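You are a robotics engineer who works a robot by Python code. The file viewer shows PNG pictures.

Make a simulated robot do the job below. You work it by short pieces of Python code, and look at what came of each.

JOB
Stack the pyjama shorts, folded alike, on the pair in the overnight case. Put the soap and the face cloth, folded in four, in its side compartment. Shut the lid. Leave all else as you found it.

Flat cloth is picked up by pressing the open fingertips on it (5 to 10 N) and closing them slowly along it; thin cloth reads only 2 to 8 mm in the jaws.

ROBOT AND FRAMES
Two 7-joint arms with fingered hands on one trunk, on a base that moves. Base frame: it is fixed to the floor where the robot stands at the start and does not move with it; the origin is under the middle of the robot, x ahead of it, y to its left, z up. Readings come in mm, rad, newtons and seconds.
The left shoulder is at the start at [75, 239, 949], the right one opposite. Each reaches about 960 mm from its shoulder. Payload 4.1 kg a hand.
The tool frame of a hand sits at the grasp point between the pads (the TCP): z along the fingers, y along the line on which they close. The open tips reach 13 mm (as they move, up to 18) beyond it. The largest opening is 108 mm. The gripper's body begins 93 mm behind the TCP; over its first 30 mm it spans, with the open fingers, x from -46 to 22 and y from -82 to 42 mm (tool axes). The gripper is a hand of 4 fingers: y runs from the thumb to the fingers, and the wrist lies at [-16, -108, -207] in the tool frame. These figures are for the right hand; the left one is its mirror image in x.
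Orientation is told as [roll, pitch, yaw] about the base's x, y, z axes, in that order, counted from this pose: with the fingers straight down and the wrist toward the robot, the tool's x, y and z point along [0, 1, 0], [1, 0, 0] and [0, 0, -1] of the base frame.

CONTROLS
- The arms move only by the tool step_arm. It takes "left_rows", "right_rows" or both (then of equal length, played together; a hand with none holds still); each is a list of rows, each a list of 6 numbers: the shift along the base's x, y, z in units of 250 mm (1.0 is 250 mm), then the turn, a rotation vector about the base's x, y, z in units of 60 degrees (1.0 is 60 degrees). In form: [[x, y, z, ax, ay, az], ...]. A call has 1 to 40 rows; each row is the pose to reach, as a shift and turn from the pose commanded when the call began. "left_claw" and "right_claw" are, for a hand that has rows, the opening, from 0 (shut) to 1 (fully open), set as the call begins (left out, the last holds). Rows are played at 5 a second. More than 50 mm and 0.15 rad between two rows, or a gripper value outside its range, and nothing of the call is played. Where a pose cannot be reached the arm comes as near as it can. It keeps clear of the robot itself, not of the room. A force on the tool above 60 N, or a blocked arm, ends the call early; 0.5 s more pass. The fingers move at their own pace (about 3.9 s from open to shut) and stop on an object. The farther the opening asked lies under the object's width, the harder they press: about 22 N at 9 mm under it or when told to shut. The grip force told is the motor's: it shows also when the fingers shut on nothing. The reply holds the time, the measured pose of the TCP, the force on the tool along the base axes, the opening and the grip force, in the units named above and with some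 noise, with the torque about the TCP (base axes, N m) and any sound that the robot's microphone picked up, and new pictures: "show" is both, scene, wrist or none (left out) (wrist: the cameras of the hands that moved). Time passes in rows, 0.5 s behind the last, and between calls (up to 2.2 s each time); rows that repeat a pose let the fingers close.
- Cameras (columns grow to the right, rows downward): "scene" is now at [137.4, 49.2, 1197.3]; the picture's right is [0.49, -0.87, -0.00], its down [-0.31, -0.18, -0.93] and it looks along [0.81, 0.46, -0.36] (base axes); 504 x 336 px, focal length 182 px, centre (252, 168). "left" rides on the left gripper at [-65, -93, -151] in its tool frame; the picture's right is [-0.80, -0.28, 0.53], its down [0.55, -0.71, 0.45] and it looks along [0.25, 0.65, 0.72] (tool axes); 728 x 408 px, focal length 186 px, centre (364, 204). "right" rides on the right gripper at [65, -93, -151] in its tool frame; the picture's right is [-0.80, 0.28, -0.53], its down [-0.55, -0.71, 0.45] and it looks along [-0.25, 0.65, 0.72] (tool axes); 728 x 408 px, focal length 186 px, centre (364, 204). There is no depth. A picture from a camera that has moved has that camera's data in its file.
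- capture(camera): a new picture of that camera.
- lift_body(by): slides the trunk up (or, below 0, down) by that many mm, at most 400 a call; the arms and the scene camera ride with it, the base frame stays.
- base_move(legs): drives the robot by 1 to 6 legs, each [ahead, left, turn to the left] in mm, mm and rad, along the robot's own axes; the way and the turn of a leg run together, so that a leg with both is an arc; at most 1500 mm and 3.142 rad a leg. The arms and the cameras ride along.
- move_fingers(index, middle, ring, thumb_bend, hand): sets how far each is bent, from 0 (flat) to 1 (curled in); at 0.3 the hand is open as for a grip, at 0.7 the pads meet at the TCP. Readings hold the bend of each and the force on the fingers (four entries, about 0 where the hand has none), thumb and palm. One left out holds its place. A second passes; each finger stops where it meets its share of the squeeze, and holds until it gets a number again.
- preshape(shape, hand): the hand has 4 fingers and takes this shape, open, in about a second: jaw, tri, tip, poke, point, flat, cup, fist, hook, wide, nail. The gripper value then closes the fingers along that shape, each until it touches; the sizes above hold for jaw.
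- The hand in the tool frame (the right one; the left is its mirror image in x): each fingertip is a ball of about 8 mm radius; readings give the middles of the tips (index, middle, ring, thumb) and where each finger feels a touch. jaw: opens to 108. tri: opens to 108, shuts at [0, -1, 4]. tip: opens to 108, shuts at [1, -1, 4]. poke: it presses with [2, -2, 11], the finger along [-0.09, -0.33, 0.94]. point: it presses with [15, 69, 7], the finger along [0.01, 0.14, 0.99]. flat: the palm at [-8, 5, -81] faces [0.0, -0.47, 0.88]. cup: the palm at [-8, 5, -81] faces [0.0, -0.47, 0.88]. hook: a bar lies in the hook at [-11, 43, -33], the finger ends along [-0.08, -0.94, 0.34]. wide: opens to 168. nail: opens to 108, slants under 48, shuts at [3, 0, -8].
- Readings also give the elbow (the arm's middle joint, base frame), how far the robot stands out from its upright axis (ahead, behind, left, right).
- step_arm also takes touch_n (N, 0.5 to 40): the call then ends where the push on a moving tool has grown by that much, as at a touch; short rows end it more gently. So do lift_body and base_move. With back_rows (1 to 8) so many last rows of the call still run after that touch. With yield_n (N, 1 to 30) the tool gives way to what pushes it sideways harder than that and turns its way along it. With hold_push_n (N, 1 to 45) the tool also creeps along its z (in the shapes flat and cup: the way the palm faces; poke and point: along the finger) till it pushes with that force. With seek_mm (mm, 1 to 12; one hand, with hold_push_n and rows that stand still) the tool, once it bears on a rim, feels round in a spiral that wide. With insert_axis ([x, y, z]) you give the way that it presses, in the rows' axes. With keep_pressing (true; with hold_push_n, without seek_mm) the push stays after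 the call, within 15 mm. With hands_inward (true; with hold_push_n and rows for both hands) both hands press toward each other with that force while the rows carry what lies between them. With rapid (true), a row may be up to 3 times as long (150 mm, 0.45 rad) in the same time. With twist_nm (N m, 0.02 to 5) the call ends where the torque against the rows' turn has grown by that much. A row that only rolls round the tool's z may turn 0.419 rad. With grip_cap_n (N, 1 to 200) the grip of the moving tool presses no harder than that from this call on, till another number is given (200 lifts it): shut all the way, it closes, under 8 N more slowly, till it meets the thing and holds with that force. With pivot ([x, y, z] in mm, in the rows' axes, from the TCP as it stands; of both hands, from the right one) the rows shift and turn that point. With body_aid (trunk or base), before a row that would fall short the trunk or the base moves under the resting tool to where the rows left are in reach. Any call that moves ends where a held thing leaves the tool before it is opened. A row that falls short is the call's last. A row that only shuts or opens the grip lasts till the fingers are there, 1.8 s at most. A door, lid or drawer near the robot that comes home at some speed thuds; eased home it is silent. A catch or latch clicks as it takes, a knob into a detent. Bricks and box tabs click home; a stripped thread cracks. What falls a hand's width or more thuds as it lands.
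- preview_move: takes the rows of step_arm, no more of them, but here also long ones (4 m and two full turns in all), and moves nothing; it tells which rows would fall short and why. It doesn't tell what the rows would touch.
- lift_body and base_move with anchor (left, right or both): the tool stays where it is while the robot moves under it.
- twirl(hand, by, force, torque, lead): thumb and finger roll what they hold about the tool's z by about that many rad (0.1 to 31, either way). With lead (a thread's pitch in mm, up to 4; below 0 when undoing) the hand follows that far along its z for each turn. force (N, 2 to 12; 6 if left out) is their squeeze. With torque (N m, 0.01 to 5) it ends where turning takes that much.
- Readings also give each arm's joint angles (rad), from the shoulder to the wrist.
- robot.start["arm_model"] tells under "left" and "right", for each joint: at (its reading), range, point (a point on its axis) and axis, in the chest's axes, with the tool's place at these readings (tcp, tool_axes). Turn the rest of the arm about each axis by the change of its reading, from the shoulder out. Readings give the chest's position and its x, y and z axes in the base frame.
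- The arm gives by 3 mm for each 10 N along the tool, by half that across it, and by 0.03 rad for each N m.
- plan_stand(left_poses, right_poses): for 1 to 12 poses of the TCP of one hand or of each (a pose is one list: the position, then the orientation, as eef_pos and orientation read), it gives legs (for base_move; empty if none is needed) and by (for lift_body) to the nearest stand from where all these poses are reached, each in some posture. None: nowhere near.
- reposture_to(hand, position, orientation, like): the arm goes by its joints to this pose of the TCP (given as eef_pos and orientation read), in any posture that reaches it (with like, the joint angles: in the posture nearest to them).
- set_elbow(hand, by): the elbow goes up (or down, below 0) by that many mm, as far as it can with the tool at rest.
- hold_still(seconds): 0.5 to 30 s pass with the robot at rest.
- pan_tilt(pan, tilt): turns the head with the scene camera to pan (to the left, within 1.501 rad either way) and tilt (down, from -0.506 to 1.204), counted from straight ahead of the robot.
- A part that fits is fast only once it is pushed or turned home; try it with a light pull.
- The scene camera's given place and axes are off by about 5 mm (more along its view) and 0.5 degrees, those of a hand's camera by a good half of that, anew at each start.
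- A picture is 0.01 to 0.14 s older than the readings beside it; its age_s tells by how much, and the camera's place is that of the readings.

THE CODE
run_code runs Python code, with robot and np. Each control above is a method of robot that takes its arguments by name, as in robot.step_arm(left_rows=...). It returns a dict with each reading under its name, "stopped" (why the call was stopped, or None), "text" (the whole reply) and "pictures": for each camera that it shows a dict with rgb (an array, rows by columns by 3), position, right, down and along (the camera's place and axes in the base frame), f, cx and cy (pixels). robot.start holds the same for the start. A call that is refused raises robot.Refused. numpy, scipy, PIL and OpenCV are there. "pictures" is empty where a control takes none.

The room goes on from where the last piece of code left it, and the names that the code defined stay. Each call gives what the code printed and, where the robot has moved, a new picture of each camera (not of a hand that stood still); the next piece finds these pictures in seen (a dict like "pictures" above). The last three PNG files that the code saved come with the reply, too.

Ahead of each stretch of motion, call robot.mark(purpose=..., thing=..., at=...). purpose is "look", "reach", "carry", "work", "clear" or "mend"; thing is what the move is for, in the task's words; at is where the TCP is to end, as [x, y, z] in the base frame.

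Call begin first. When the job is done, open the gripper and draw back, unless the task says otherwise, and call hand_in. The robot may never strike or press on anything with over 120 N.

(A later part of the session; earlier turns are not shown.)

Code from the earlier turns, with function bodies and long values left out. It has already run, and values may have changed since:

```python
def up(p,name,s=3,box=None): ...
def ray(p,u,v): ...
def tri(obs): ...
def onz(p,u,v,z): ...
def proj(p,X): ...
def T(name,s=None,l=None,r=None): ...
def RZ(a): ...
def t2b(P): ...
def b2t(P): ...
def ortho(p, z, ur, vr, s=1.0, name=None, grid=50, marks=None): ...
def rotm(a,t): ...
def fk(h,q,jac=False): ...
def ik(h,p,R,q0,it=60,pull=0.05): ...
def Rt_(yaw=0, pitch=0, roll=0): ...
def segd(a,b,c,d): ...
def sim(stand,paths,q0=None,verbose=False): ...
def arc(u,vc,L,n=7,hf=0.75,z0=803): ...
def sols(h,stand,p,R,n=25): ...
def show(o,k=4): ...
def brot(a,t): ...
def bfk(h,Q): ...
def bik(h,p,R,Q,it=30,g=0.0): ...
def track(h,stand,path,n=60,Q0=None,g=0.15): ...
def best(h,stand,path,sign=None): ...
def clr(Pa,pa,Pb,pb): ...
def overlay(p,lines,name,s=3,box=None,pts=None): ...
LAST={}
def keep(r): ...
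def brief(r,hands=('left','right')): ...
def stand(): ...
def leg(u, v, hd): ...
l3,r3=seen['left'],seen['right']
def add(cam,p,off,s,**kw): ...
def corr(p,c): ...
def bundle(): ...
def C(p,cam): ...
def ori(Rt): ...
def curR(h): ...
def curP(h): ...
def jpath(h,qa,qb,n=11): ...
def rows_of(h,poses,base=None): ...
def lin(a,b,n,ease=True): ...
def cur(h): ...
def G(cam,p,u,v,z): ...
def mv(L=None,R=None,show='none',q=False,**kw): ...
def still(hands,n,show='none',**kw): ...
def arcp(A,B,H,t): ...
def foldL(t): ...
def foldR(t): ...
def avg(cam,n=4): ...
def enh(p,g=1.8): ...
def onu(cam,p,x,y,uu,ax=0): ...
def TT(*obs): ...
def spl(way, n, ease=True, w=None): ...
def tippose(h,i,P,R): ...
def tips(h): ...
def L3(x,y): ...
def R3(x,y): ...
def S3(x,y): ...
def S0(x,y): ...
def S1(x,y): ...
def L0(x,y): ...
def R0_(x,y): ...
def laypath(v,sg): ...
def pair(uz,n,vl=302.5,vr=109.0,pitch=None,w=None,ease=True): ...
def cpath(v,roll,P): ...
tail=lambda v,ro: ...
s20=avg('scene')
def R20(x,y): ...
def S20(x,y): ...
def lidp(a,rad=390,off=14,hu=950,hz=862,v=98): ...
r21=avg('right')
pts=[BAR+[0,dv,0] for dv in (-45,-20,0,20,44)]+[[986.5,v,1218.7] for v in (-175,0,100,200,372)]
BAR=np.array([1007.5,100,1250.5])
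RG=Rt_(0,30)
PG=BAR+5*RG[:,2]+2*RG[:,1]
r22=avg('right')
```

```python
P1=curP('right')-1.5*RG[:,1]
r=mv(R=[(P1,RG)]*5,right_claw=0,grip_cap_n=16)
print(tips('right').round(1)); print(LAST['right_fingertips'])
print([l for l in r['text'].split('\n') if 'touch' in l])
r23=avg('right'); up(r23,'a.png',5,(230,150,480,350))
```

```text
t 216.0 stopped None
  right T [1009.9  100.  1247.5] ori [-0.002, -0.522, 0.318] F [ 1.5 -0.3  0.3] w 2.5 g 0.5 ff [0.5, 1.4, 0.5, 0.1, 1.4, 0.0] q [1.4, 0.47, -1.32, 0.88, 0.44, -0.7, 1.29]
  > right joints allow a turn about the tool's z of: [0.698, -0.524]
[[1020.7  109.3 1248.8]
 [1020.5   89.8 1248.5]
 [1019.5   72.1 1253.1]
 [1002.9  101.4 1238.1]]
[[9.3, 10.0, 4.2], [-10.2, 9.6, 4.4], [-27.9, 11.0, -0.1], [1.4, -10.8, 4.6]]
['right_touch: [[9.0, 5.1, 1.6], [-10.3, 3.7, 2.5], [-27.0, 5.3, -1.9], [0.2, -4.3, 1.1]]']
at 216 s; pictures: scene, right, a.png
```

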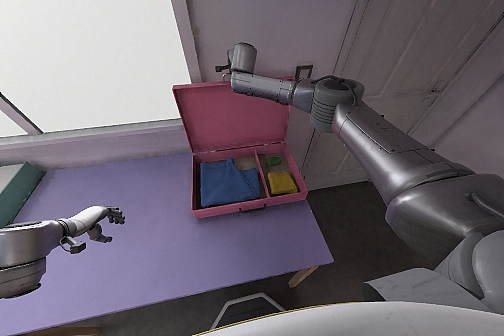

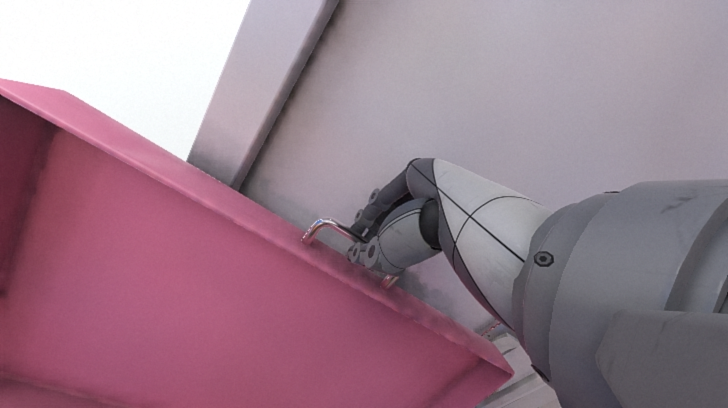

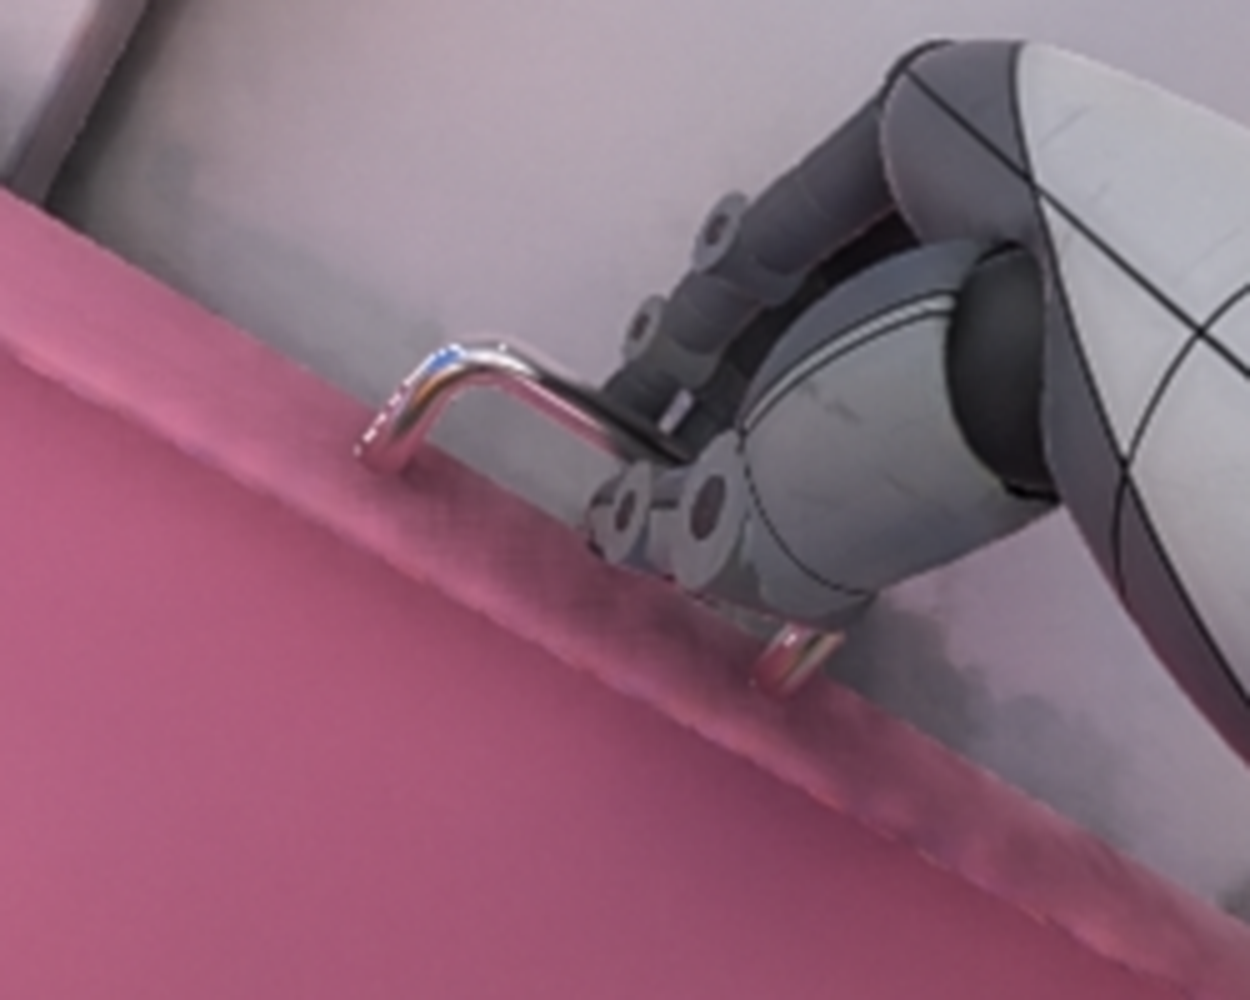

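```python
H=np.array([946.,100,863]); B0=curP('right')-2*RG[:,2]
d=B0-H; RAD=np.hypot(d[0],d[2]); A0=np.degrees(np.arctan2(d[2],-d[0])); print(RAD,A0)
AEND=A0-96.5
def arcpose(A,rad=None,H=H):
    rad=RAD if rad is None else rad
    pt=30+(48-30)*(A0-A)/96.5
    R=Rt_(0,pt);a=np.radians(A)
    return (H+rad*np.array([-np.cos(a),0,np.sin(a)])+2*R[:,2],R)
def ease(n): 
    s=np.arange(1,n+1)/n; return 0.5*s+0.5*(0.5-0.5*np.cos(np.pi*s))
print(robot.preview_move(right_rows=rows_of('right',[arcpose(A) for A in np.linspace(A0,AEND,20)[1:]]))['text'][:300])
robot.mark(purpose='work',thing='lid (shut it)',at=t2b(arcpose(AEND)[0]).tolist())
A1=A0-34
r=mv(R=[arcpose(A0)]*2+[arcpose(A0+(A1-A0)*s) for s in ease(13)])
print(LAST['right_fingertips']);print([l for l in r['text'].split('\n') if 'touch' in l])
r24=avg('right'); up(r24,'a.png',5,(230,150,480,350))
```

```text
391.3257818118671 99.25462056083941
every row is in reach
right fingertips at the last pose, as now bent (base frame): [[505.0, 279.0, 885.0], [510.0, 261.0, 883.0], [514.0, 243.0, 888.0], [494.0, 267.0, 869.0]]
t 219.5 stopped None
  right T [ 784.4  100.7 1214.1] ori [0.0, -0.634, 0.311] F [  6.    4.  -12.6] w 1.9 g 15.4 ff [3.4, 4.2, 2.0, 0.0, 16.8, 0.0] q [1.12, 0.82, -1.31, 1.93, -0.03, -1.32, 1.64]
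  > right joints allow a turn about the tool's z of: [1.047, -6.283]
[[8.0, 7.7, 2.9], [-8.2, 7.5, 4.5], [-26.6, 8.4, 0.2], [1.2, -10.0, 3.3]]
['right_touch: [[7.9, 2.8, 0.1], [-9.1, 2.4, -0.2], [-26.6, 2.5, -1.4], [1.0, -6.2, -1.1]]']
at 219 s; pictures: scene, right, a.png
```

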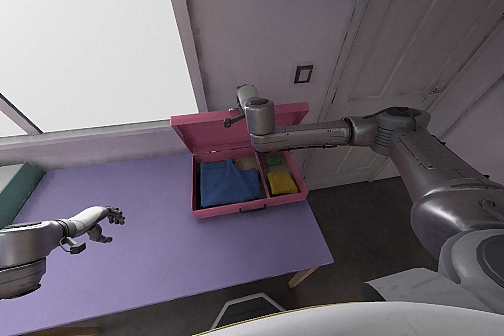

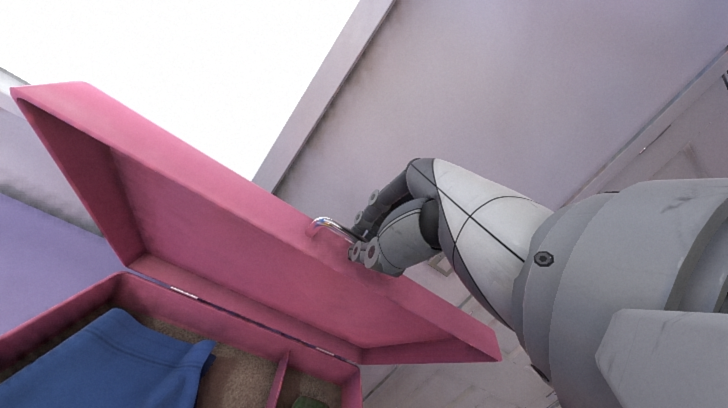

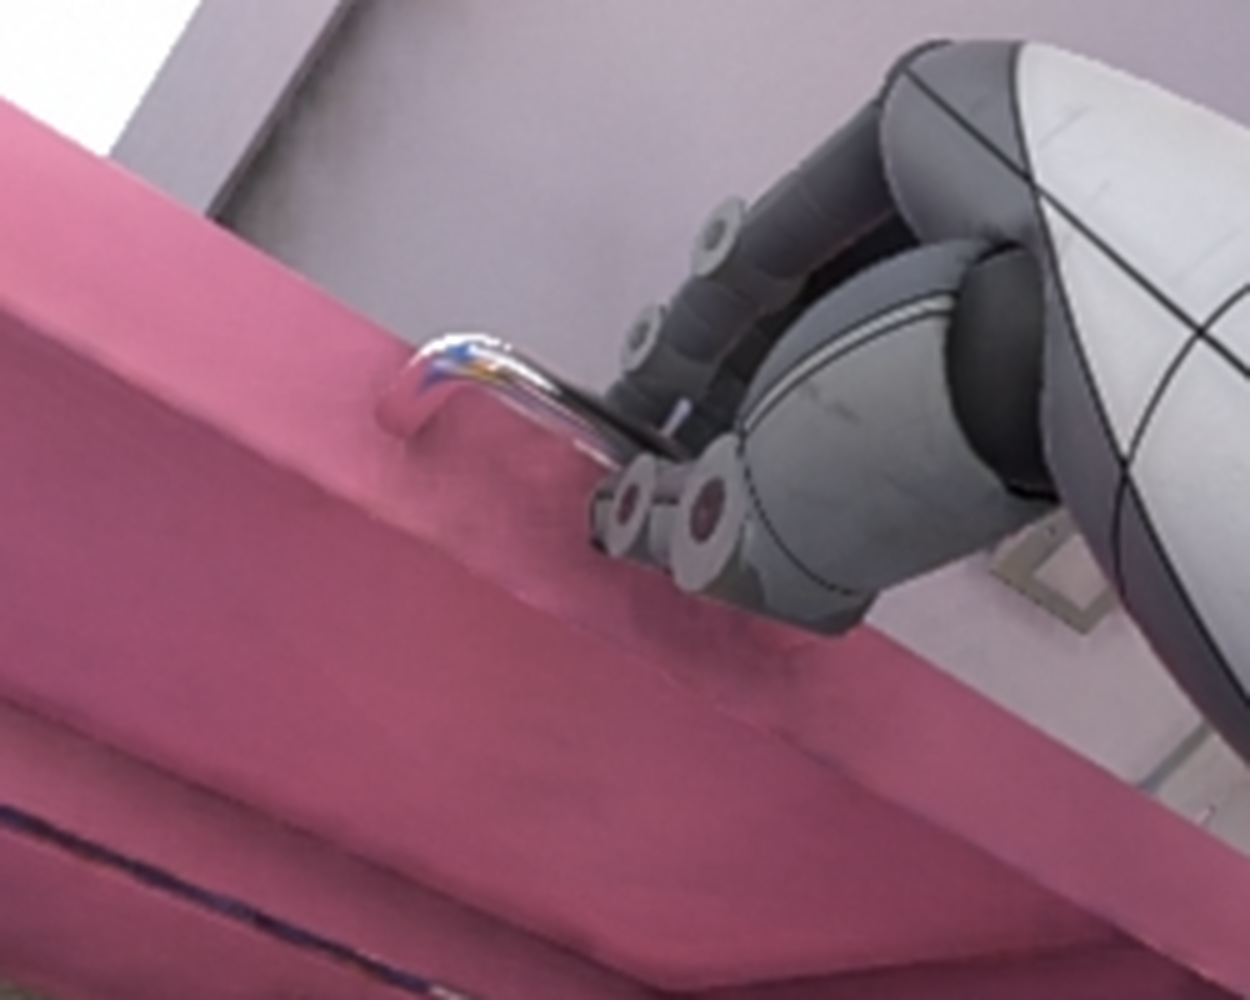

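```python
def ap(A,rad,v):
    P,R=arcpose(A,rad);P[1]=v;return (P,R)
A2=A0-68
ss=ease(13)
r=mv(R=[ap(A1+(A2-A1)*s,RAD-4.5*min(1,0.6+s*0.6),100.7+1.2*s) for s in ss])
a=np.radians(A2);F=b2t(r['right_ft_force']);print('cmd',ap(A2,RAD-4.5,101.9)[0].round(1),'radial',F@[-np.cos(a),0,np.sin(a)],'tang(open dir)',F@[np.sin(a),0,np.cos(a)])
print(LAST['right_fingertips']);print([l for l in r['text'].split('\n') if 'touch' in l])
r25=avg('right'); up(r25,'a.png',2); s25=avg('scene'); up(s25,'b.png',6,(150,90,350,250))
```

```text
t 222.6 stopped None
  right T [ 617.7  100.2 1066.5] ori [-0.002, -0.745, 0.314] F [ 9.2  0.8 -7.5] w 1.9 g 15.8 ff [3.3, 4.4, 3.0, 0.0, 12.4, 0.0] q [0.77, 0.76, -1.57, 2.08, -0.63, -1.57, 1.84]
  > right joints allow a turn about the tool's z of: [1.745, -2.443]
cmd [ 616.7  101.9 1062.2] radial -11.753078797112014 tang(open dir) -1.6400232642468897
[[8.7, 6.4, 3.3], [-9.9, 5.1, 3.5], [-27.0, 11.2, 0.5], [1.8, -5.1, 2.2]]
['right_touch: [[7.9, 5.1, -3.7], [-10.0, 5.4, -2.6], [-27.4, 5.9, -2.4], [2.4, -1.9, -4.7]]']
at 223 s; pictures: scene, right, a.png, b.png
```

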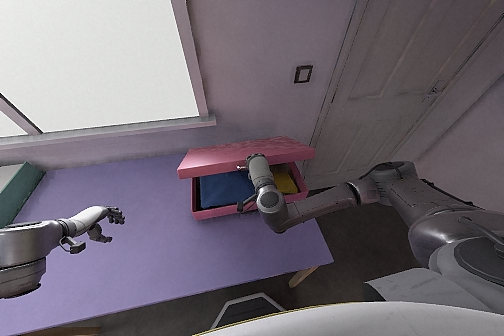

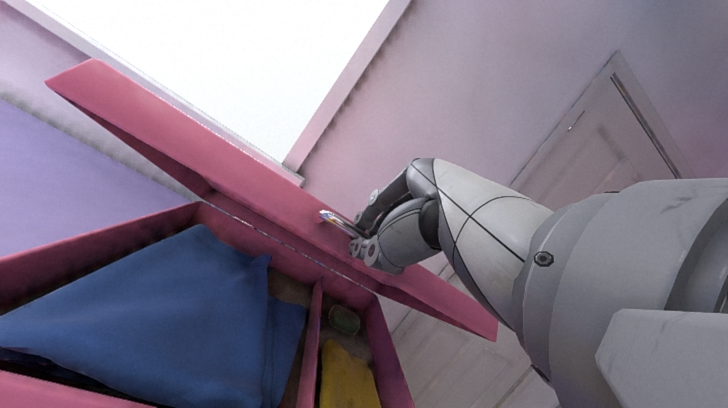

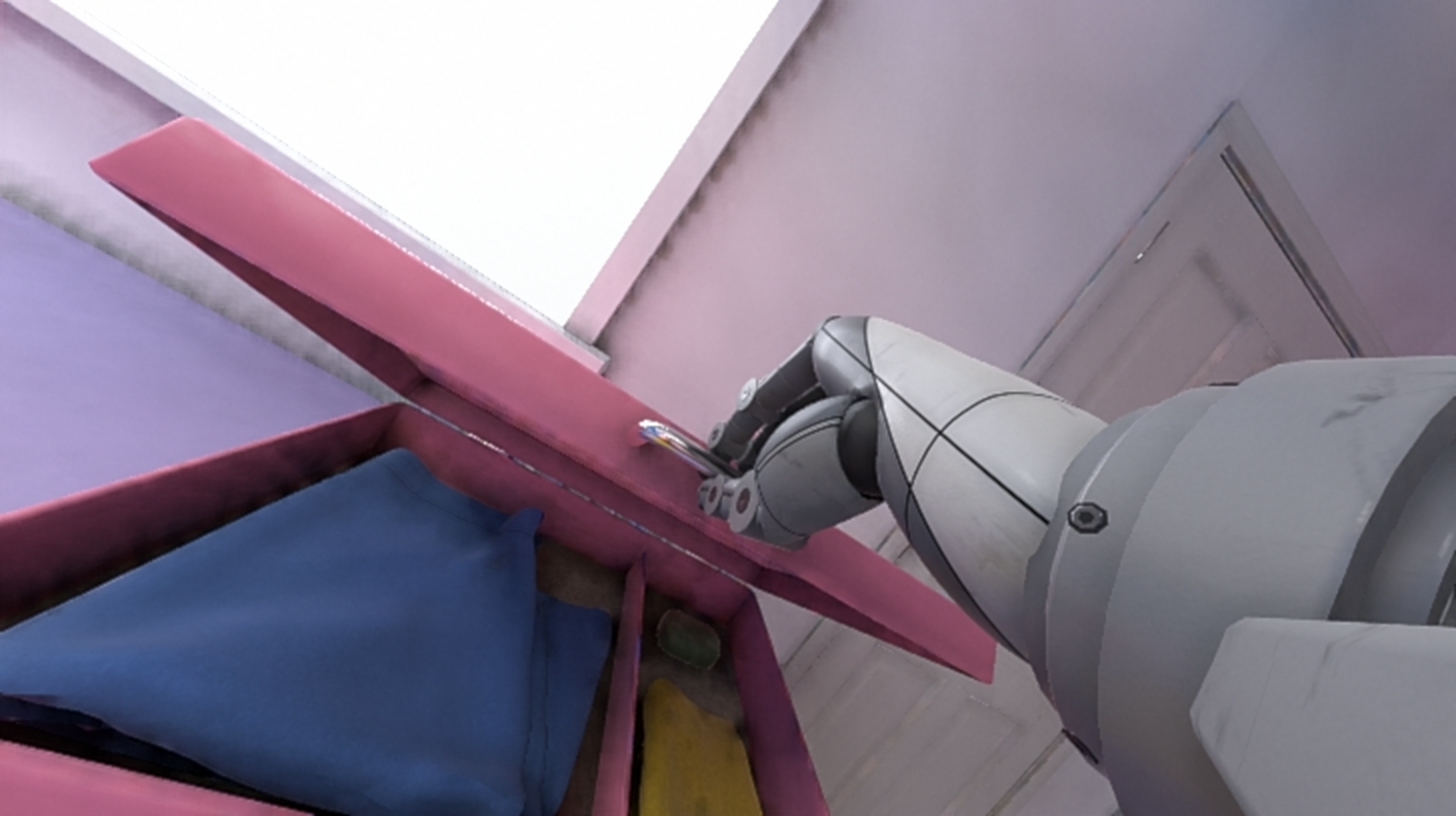

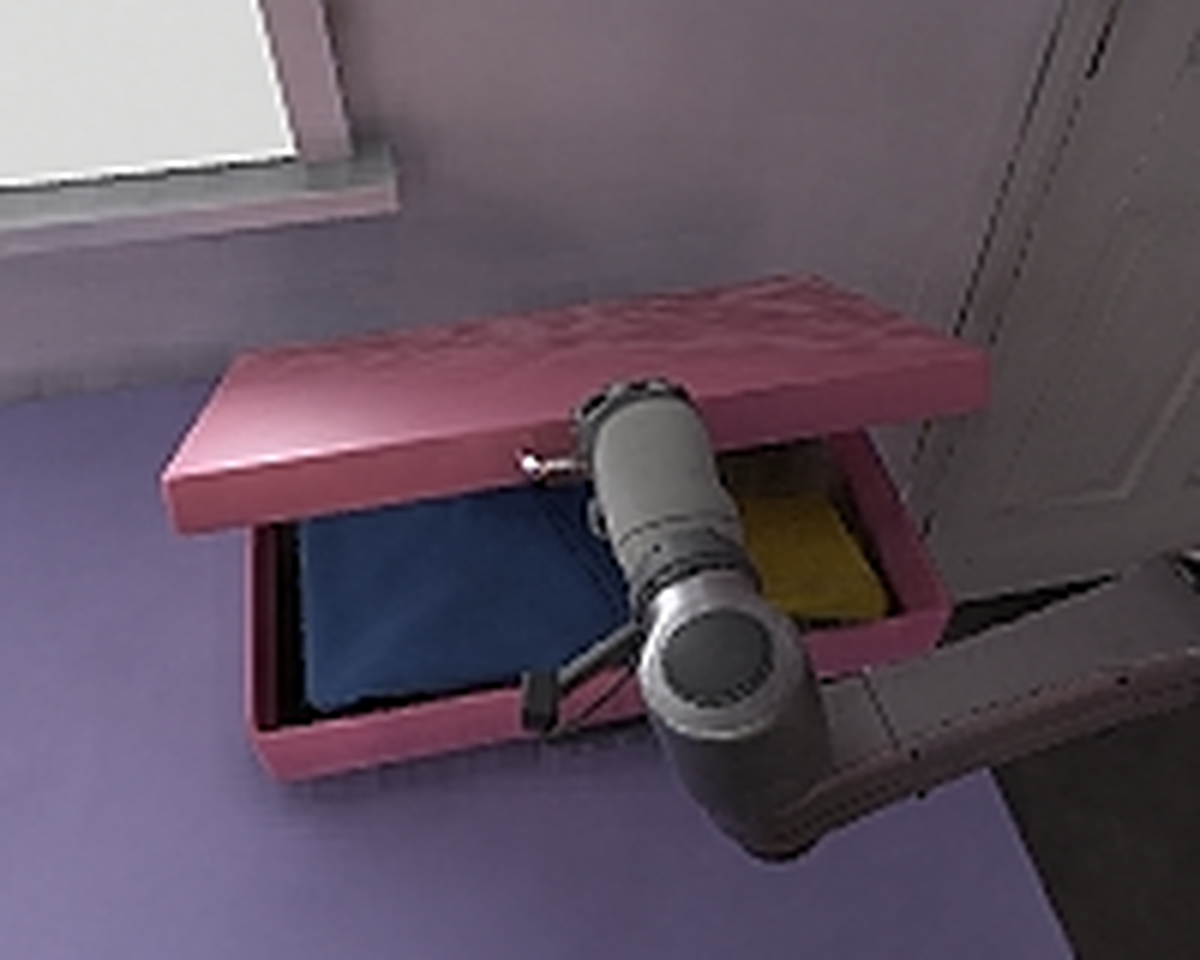

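```python
print([j['range'] for j in robot.start['arm_model']['right']['joints']] if 'joints' in robot.start['arm_model']['right'] else robot.start['arm_model']['right'])
A3=AEND+2.5
poses=[ap(A2+(A3-A2)*s,RAD-4.5-2.5*min(1,0.5+s),101) for s in ease(12)]
print(robot.preview_move(right_rows=rows_of('right',poses+[ap(AEND-2,RAD-7,101)]))['text'][:500])
print(poses[-1][0], LAST['right_elbow'] if 'right_elbow' in LAST else None, stand())
```

```text
{'at': [2.33822, 0.85416, -1.34652, 1.1404, -1.40883, 1.71845, -2.32164], 'range': [[-1.15192, 2.96706], [-0.40143, 2.56563], [-2.56563, 2.56563], [0.03491, 2.51327], [-2.86234, 2.86234], [-2.00713, 2.00713], [-3.00197, 3.00197]], 'point': [[67.3, -167.1, 0.2], [82.8, -229.9, 35.4], [152.9, -267.7, 118.2], [323.1, -326.2, 319.2], [385.2, -272.0, 392.4], [448.0, -65.6, 482.4], [481.3, -65.4, 438.5]], 'axis': [[-0.0008, -0.9558, 0.294], [0.6963, -0.2116, -0.6859], [0.6099, -0.3294, 0.7208], [-0.763, 0.0016, 0.6464], [0.449, 0.7207, 0.5282], [-0.582, 0.6844, -0.4391], [0.6045, 0.003, -0.7966]], 'slides': [False, False, False, False, False, False, False], 'tcp': [557.0, -48.5, 275.8], 'tool_axes': [[0.0005, 1.0, 0.0042], [1.0, -0.0005, 0.0034], [0.0034, 0.0042, -1.0]]}
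every row is in reach
right fingertips at the last pose, as now bent (base frame): [[505.0, 281.0, 868.0], [510.0, 263.0, 866.0], [517.0, 247.0, 873.0], [499.0, 272.0, 859.0]]
[564.8 101.  896.8] [432.0, -120.0, 1193.0] (np.float64(32.93868085858961), np.float64(201.6929431172444), np.float64(0.6211283417517557), 1389.5)
at 223 s; pictures: scene
```

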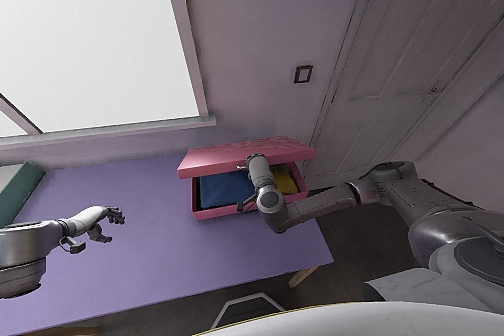

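```python
poses=[ap(A2+(A3-A2)*s,RAD-4.5-1.0*min(1,0.5+s),101) for s in ease(12)]
r=mv(R=poses)
print(LAST['right_fingertips']);print([l for l in r['text'].split('\n') if 'touch' in l])
if r['stopped'] is None:
    P,R=poses[-1]
    r=mv(R=[(P+[0,0,-4*k],R) for k in range(1,9)],touch_n=7)
    print(LAST['right_fingertips']);print([l for l in r['text'].split('\n') if 'touch' in l])
r26=avg('right'); up(r26,'a.png',2); s26=avg('scene'); up(s26,'b.png',6,(150,90,350,250))
```

```text
t 225.5 stopped None
  right T [560.3 100.5 898.8] ori [0.007, -0.836, 0.307] F [ 3.3 -3.4 -2.3] w 2.2 g 16.4 ff [0.0, 0.1, 2.3, 0.1, 10.1, 0.0] q [0.57, 0.6, -1.74, 1.63, -0.96, -1.55, 2.17]
  > right joints allow a turn about the tool's z of: [2.094, -5.411]
[[7.2, 6.0, 3.3], [-10.3, 4.0, 2.5], [-27.5, 8.7, -0.4], [2.8, -4.0, 1.5]]
['right_touch: [-, -, [-27.8, 5.7, -5.6], [2.5, 0.2, -3.2]]']
t 226.7 stopped stopped in row 5 (right hand): the held thing left the tool; the commanded pose is now the measured one
  right T [562.6 101.9 877.3] ori [-0.003, -0.824, 0.314] F [-0.1  0.   0.5] w 0.3 g 16.3 ff [0.0, 0.0, 0.0, 0.0, 0.1, 0.0] q [0.55, 0.57, -1.74, 1.56, -0.96, -1.52, 2.2]
  > right joints allow a turn about the tool's z of: [2.094, -5.585]
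  > stopped in row 5 (right hand): the held thing left the tool; the commanded pose is now the measured one
[[7.6, 7.7, 3.1], [-9.9, 3.9, 3.1], [-27.4, 6.5, -1.2], [1.6, -1.8, 1.4]]
[]
at 227 s; pictures: scene, right, a.png, b.png
```

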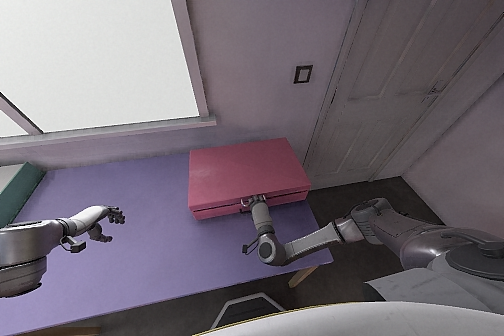

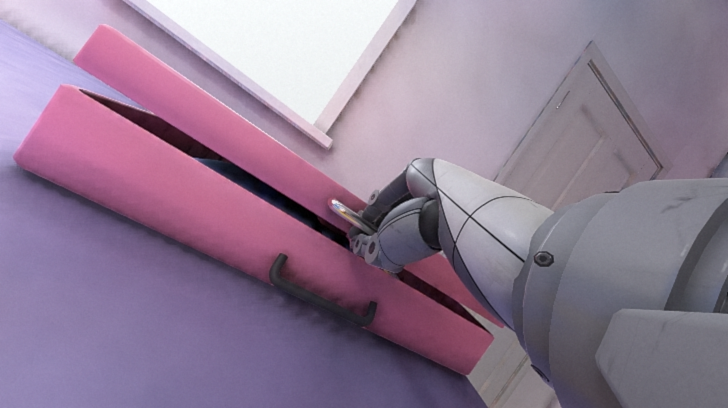

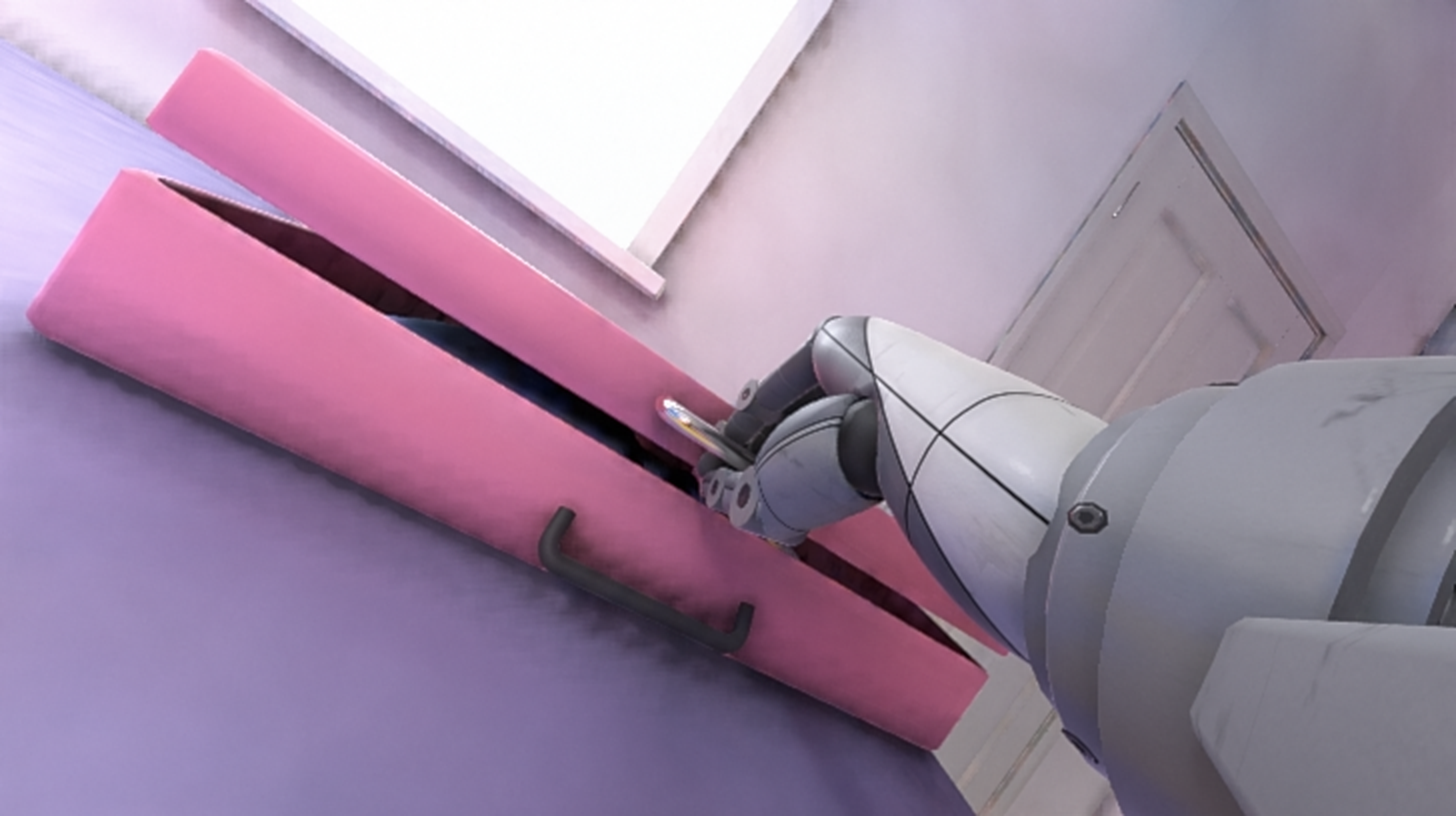

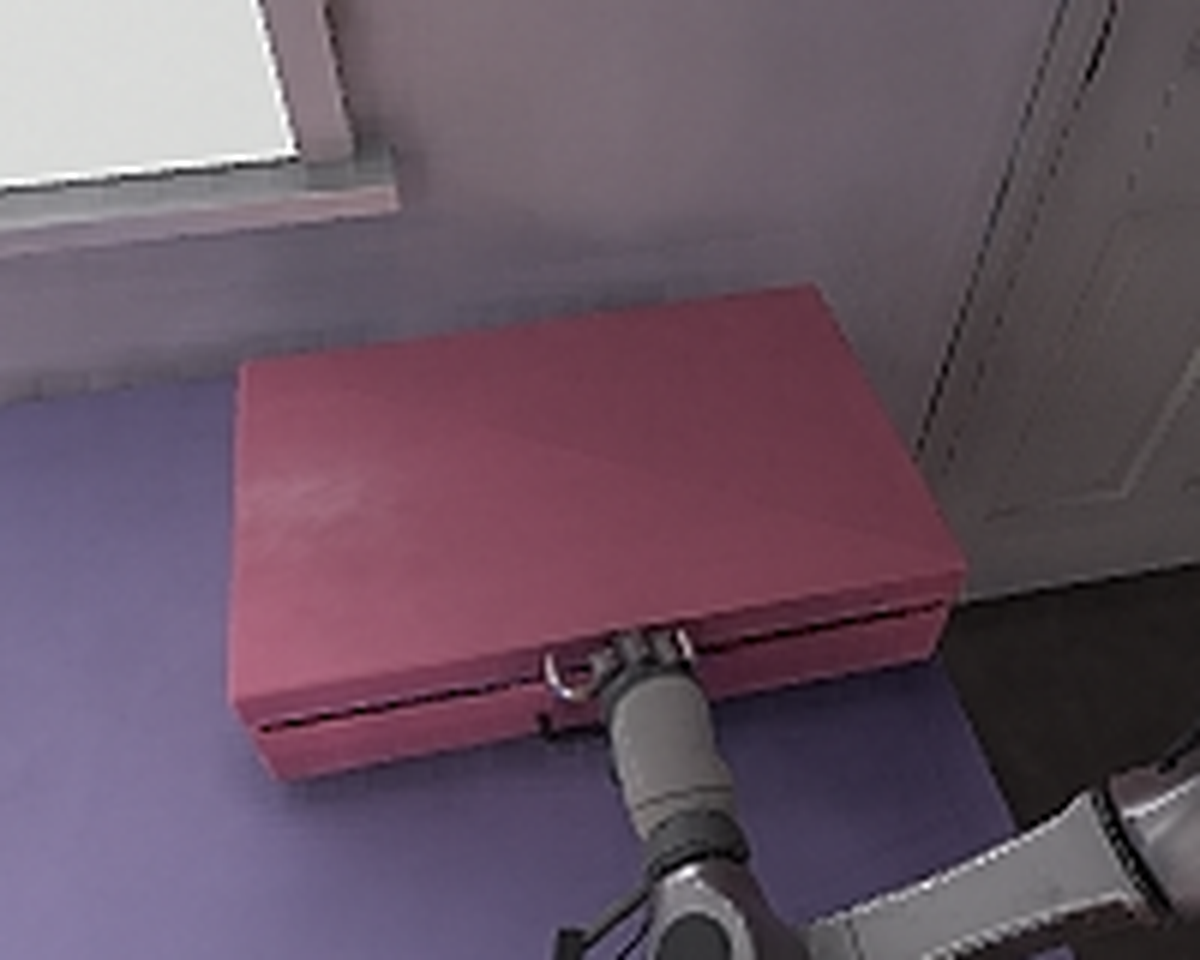

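```python
print('lid lower edge',onu('right',r26,150/2,125/2,588,0).round(1),'rim',onu('right',r26,125/2,170/2,587,0).round(1),'bar bend',onu('right',r26,672/2,408/2,143,1).round(1))
P,R=cur('right')
r=mv(R=[(P+[0,0,-4*k],R) for k in range(1,10)],touch_n=8)
print(LAST['right_fingertips']);print([l for l in r['text'].split('\n') if 'touch' in l])
r27=avg('right'); up(r27,'a.png',2); s27=avg('scene'); up(s27,'b.png',6,(150,90,350,250))
```

```text
lid lower edge [588.  371.3 874.9] rim [587.  369.1 855.2] bar bend [580.4 143.  895.7]
t 228.7 stopped stopped in row 8 (right hand): the force on the tool changed by as much as was asked; the commanded pose now lies on the row's line, as far along as the tool got
  right T [565.  102.4 858.5] ori [-0.002, -0.82, 0.314] F [ 3.7 -0.8  4.2] w 2.8 g 16.1 ff [4.8, 0.0, 1.7, 0.0, 0.0, 0.0] q [0.53, 0.55, -1.73, 1.48, -0.97, -1.49, 2.24]
  > right joints allow a turn about the tool's z of: [2.094, -5.76]
  > stopped in row 8 (right hand): the force on the tool changed by as much as was asked; the commanded pose now lies on the row's line, as far along as the tool got
[[8.6, 9.3, 4.2], [-9.5, 3.1, 2.3], [-27.7, 4.5, -1.2], [2.9, -0.2, -0.5]]
['right_touch: [[12.5, 19.8, -30.4], -, [-30.0, 19.9, -29.4], -]']
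at 229 s; pictures: scene, right, a.png, b.png
```

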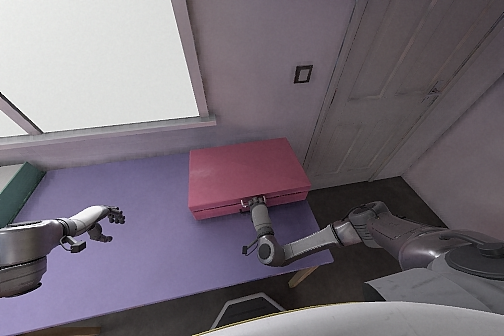

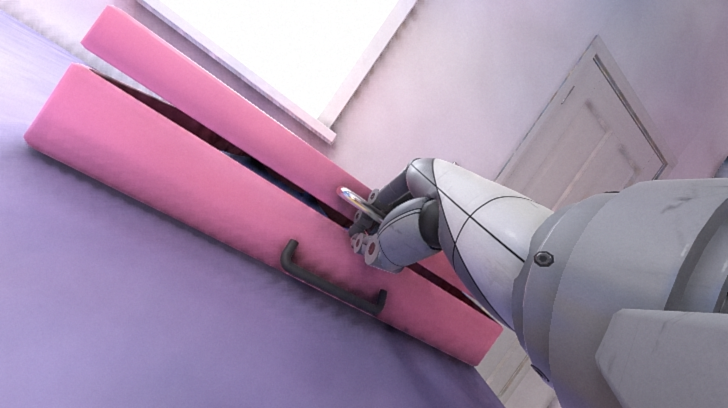

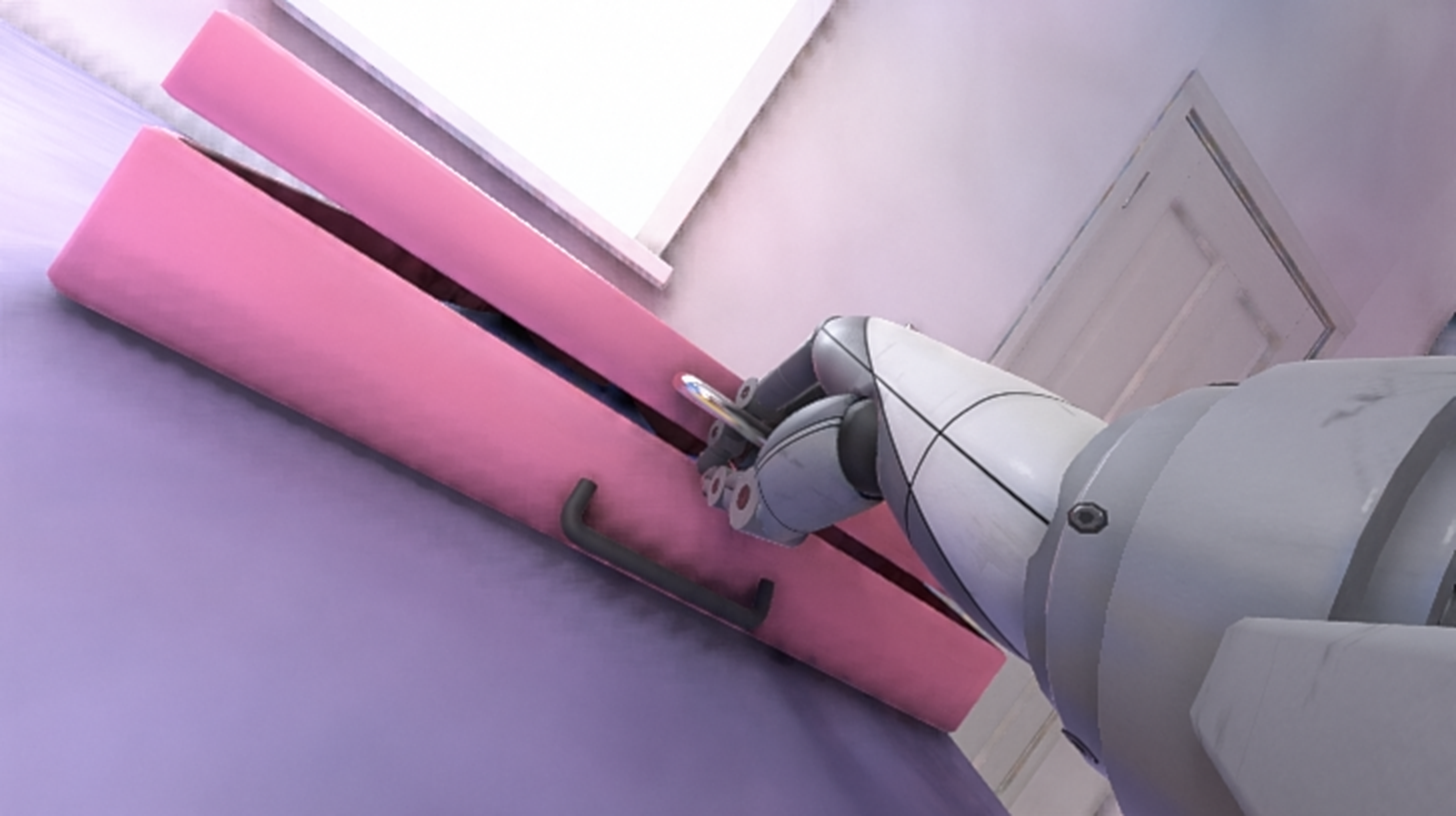

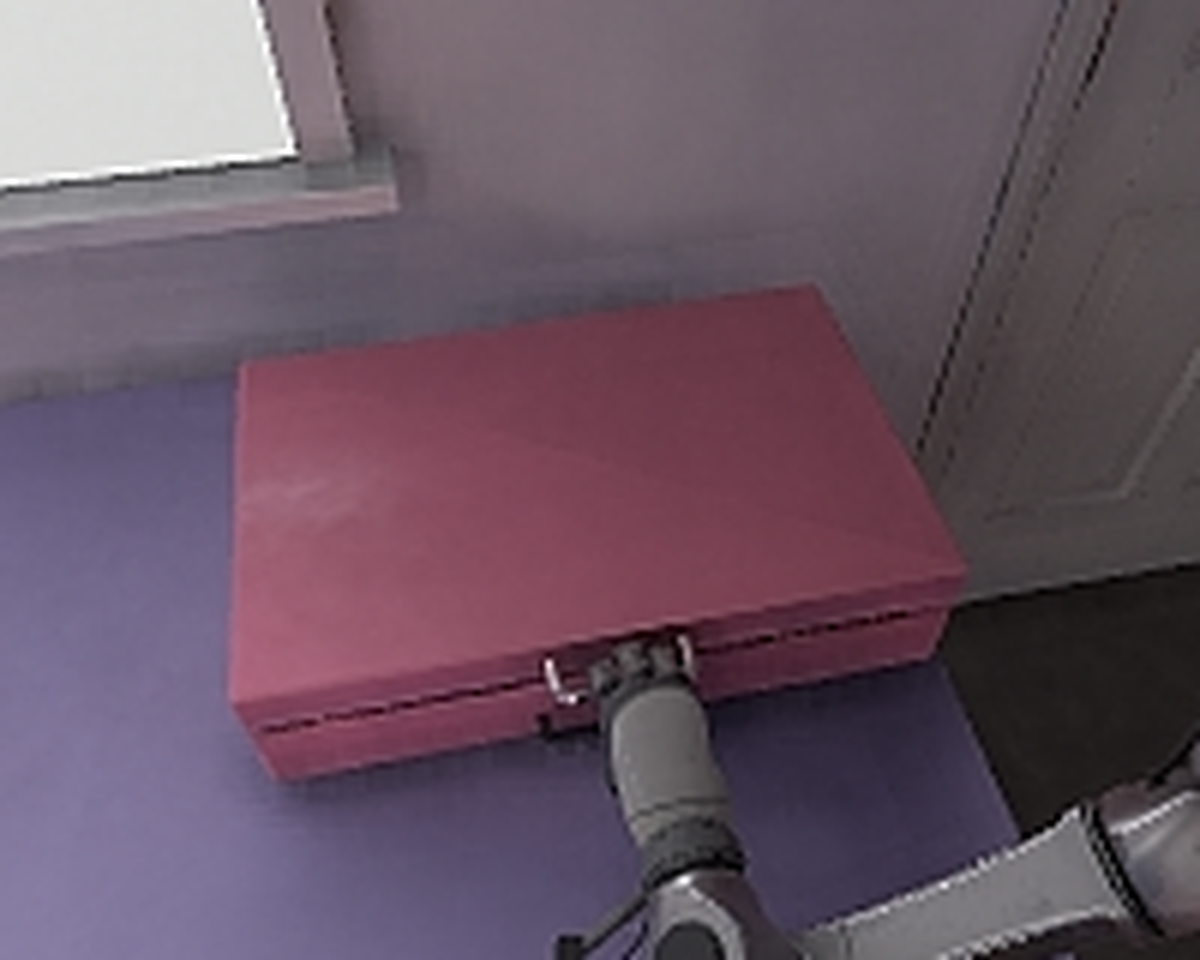

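```python
print('lid lower edge',onu('right',r27,163/2,87/2,588,0).round(1),'rim',onu('right',r27,145/2,126/2,587,0).round(1))
P,R=cur('right')
r=mv(R=[(P+[-0.6*k,0,-4*k],R) for k in range(1,8)],touch_n=15)
print(LAST['right_fingertips']);print([l for l in r['text'].split('\n') if 'touch' in l]);print(tips('right').round(1))
r28=avg('right'); up(r28,'a.png',2); s28=avg('scene'); up(s28,'b.png',6,(150,90,350,250))
```

```text
lid lower edge [588.  372.3 872. ] rim [587.  369.5 855.9]
t 230.4 stopped stopped in row 6 (right hand): the force on the tool changed by as much as was asked; the commanded pose now lies on the row's line, as far along as the tool got
  right T [563.5 102.2 845.2] ori [-0.002, -0.817, 0.312] F [ 4.9 -0.8  1.8] w 3.4 g 3.2 ff [5.3, 0.0, 0.0, 0.0, 0.1, 0.0] q [0.52, 0.53, -1.73, 1.44, -0.98, -1.47, 2.26]
  > right joints allow a turn about the tool's z of: [1.92, -5.76]
  > heard: click
  > stopped in row 6 (right hand): the force on the tool changed by as much as was asked; the commanded pose now lies on the row's line, as far along as the tool got
[[8.6, 10.3, 4.7], [-9.4, 5.1, 2.9], [-28.1, 6.3, -1.1], [1.9, -4.5, 0.3]]
['right_touch: [[12.4, 21.5, -30.1], -, -, -]']
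[[574.1 110.7 849.5]
 [569.1  92.7 846.9]
 [567.   74.  850.6]
 [560.7 104.1 841.7]]
at 230 s; pictures: scene, right, a.png, b.png
```

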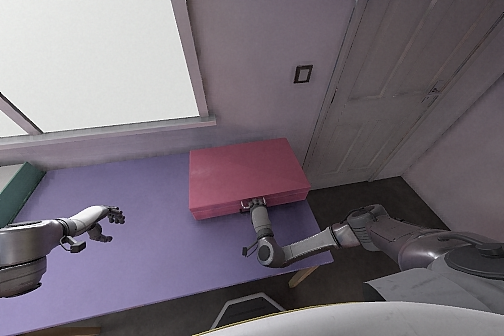

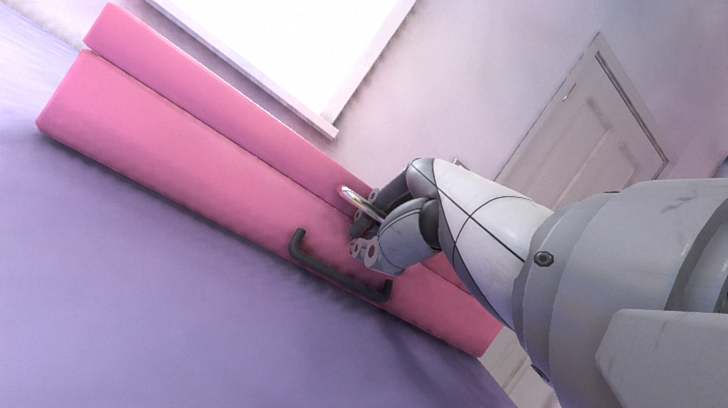

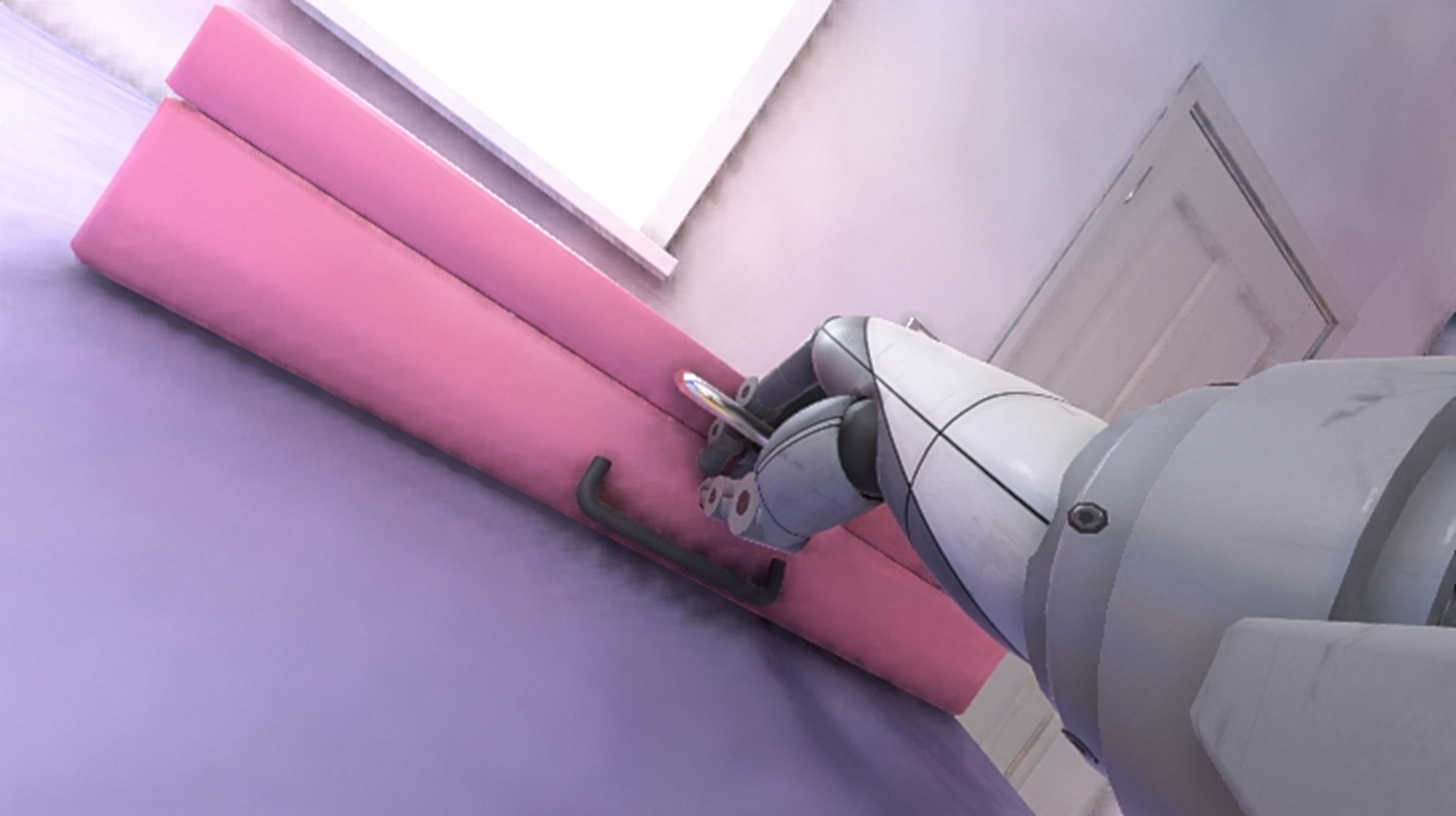

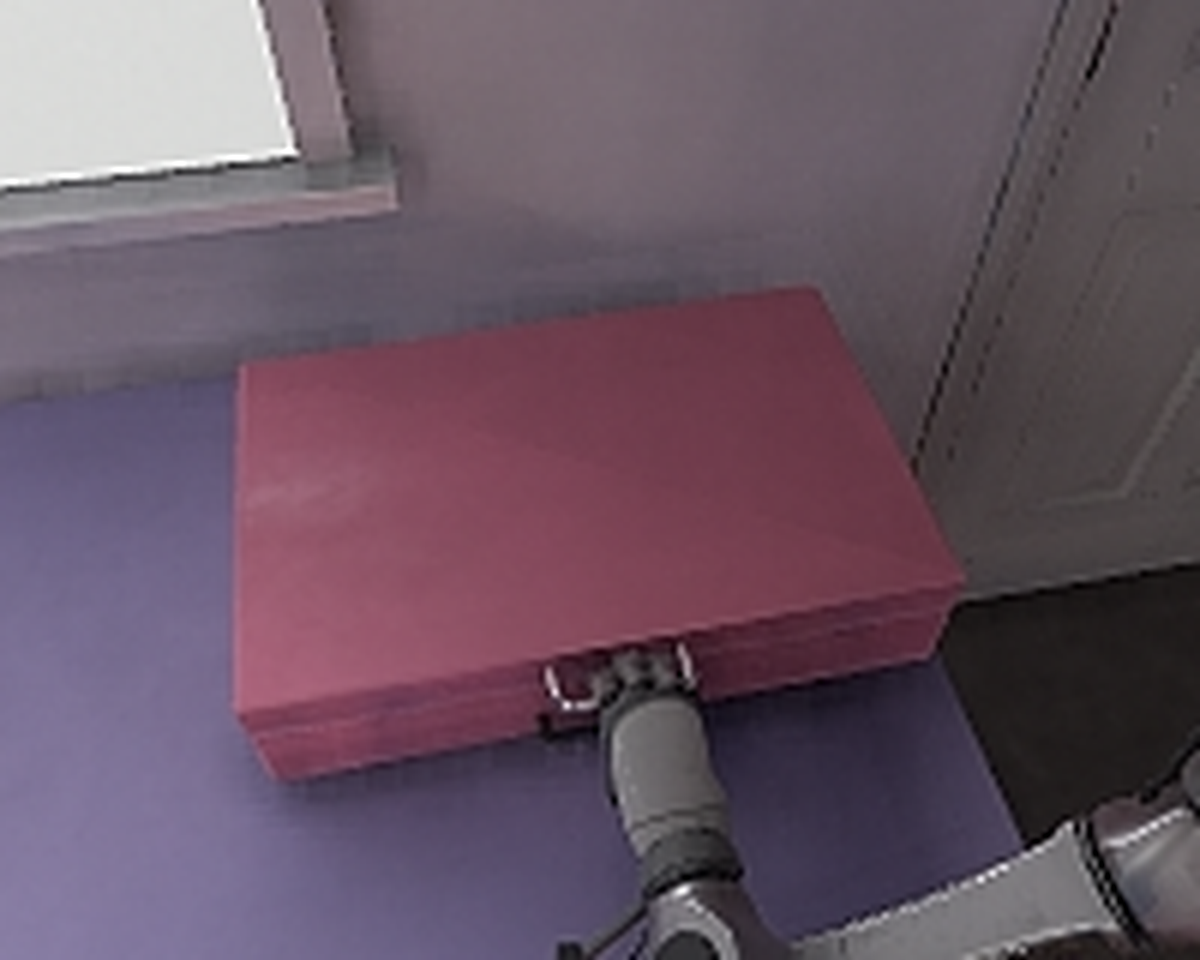

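```python
P,R=cur('right')
END=np.array([430,40,1010.])
robot.mark(purpose='clear',thing='lid handle',at=t2b(END).tolist())
way=[(562.5,850),(561.5,855),(560.5,860),(559.5,865),(558.5,869),(557,873),(555,877),(552,881),(548.5,884.5),(545,888),(541.5,891.5),(538,895)]
r=mv(R=[(np.array([u,102,z]),R) for u,z in way],right_claw=22/108,touch_n=7,grip_cap_n=200)
print(tips('right').round(1));print([l for l in r['text'].split('\n') if 'touch' in l])
if r['stopped'] is None and np.linalg.norm(r['right_ft_force'])<4:
    a=cur('right')
    poses=lin(a,(END,Rt_(0,40)),8)
    r=mv(R=poses,right_claw=0.6)
r29=avg('right'); up(r29,'a.png',2); s29=avg('scene'); up(s29,'b.png',6,(150,90,350,250))
```

```text
t 234.0 stopped None
  right T [536.6 102.7 894.8] ori [-0.005, -0.824, 0.316] F [ 0.2 -0.9 -1.5] w 22.3 g 0.0 ff [0.1, 0.0, 0.0, 0.0, 0.0, 0.0] q [0.51, 0.6, -1.72, 1.65, -1.0, -1.55, 2.13]
  > right joints allow a turn about the tool's z of: [2.094, -5.411]
[[552.7 112.3 905.9]
 [553.1  92.1 904.9]
 [549.3  75.  908.5]
 [526.6 102.3 878.8]]
[]
t 236.1 stopped None
  right T [ 429.6   39.6 1010.8] ori [0.0, -0.7, 0.318] F [ 0.1  0.6 -1.4] w 62.6 g 0.1 ff [0.0, 0.0, 0.0, 0.0, 0.1, 0.0] q [0.45, 0.87, -1.79, 2.26, -1.04, -1.72, 1.87]
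  > right joints allow a turn about the tool's z of: [1.92, -2.793]
at 236 s; pictures: scene, right, a.png, b.png
```

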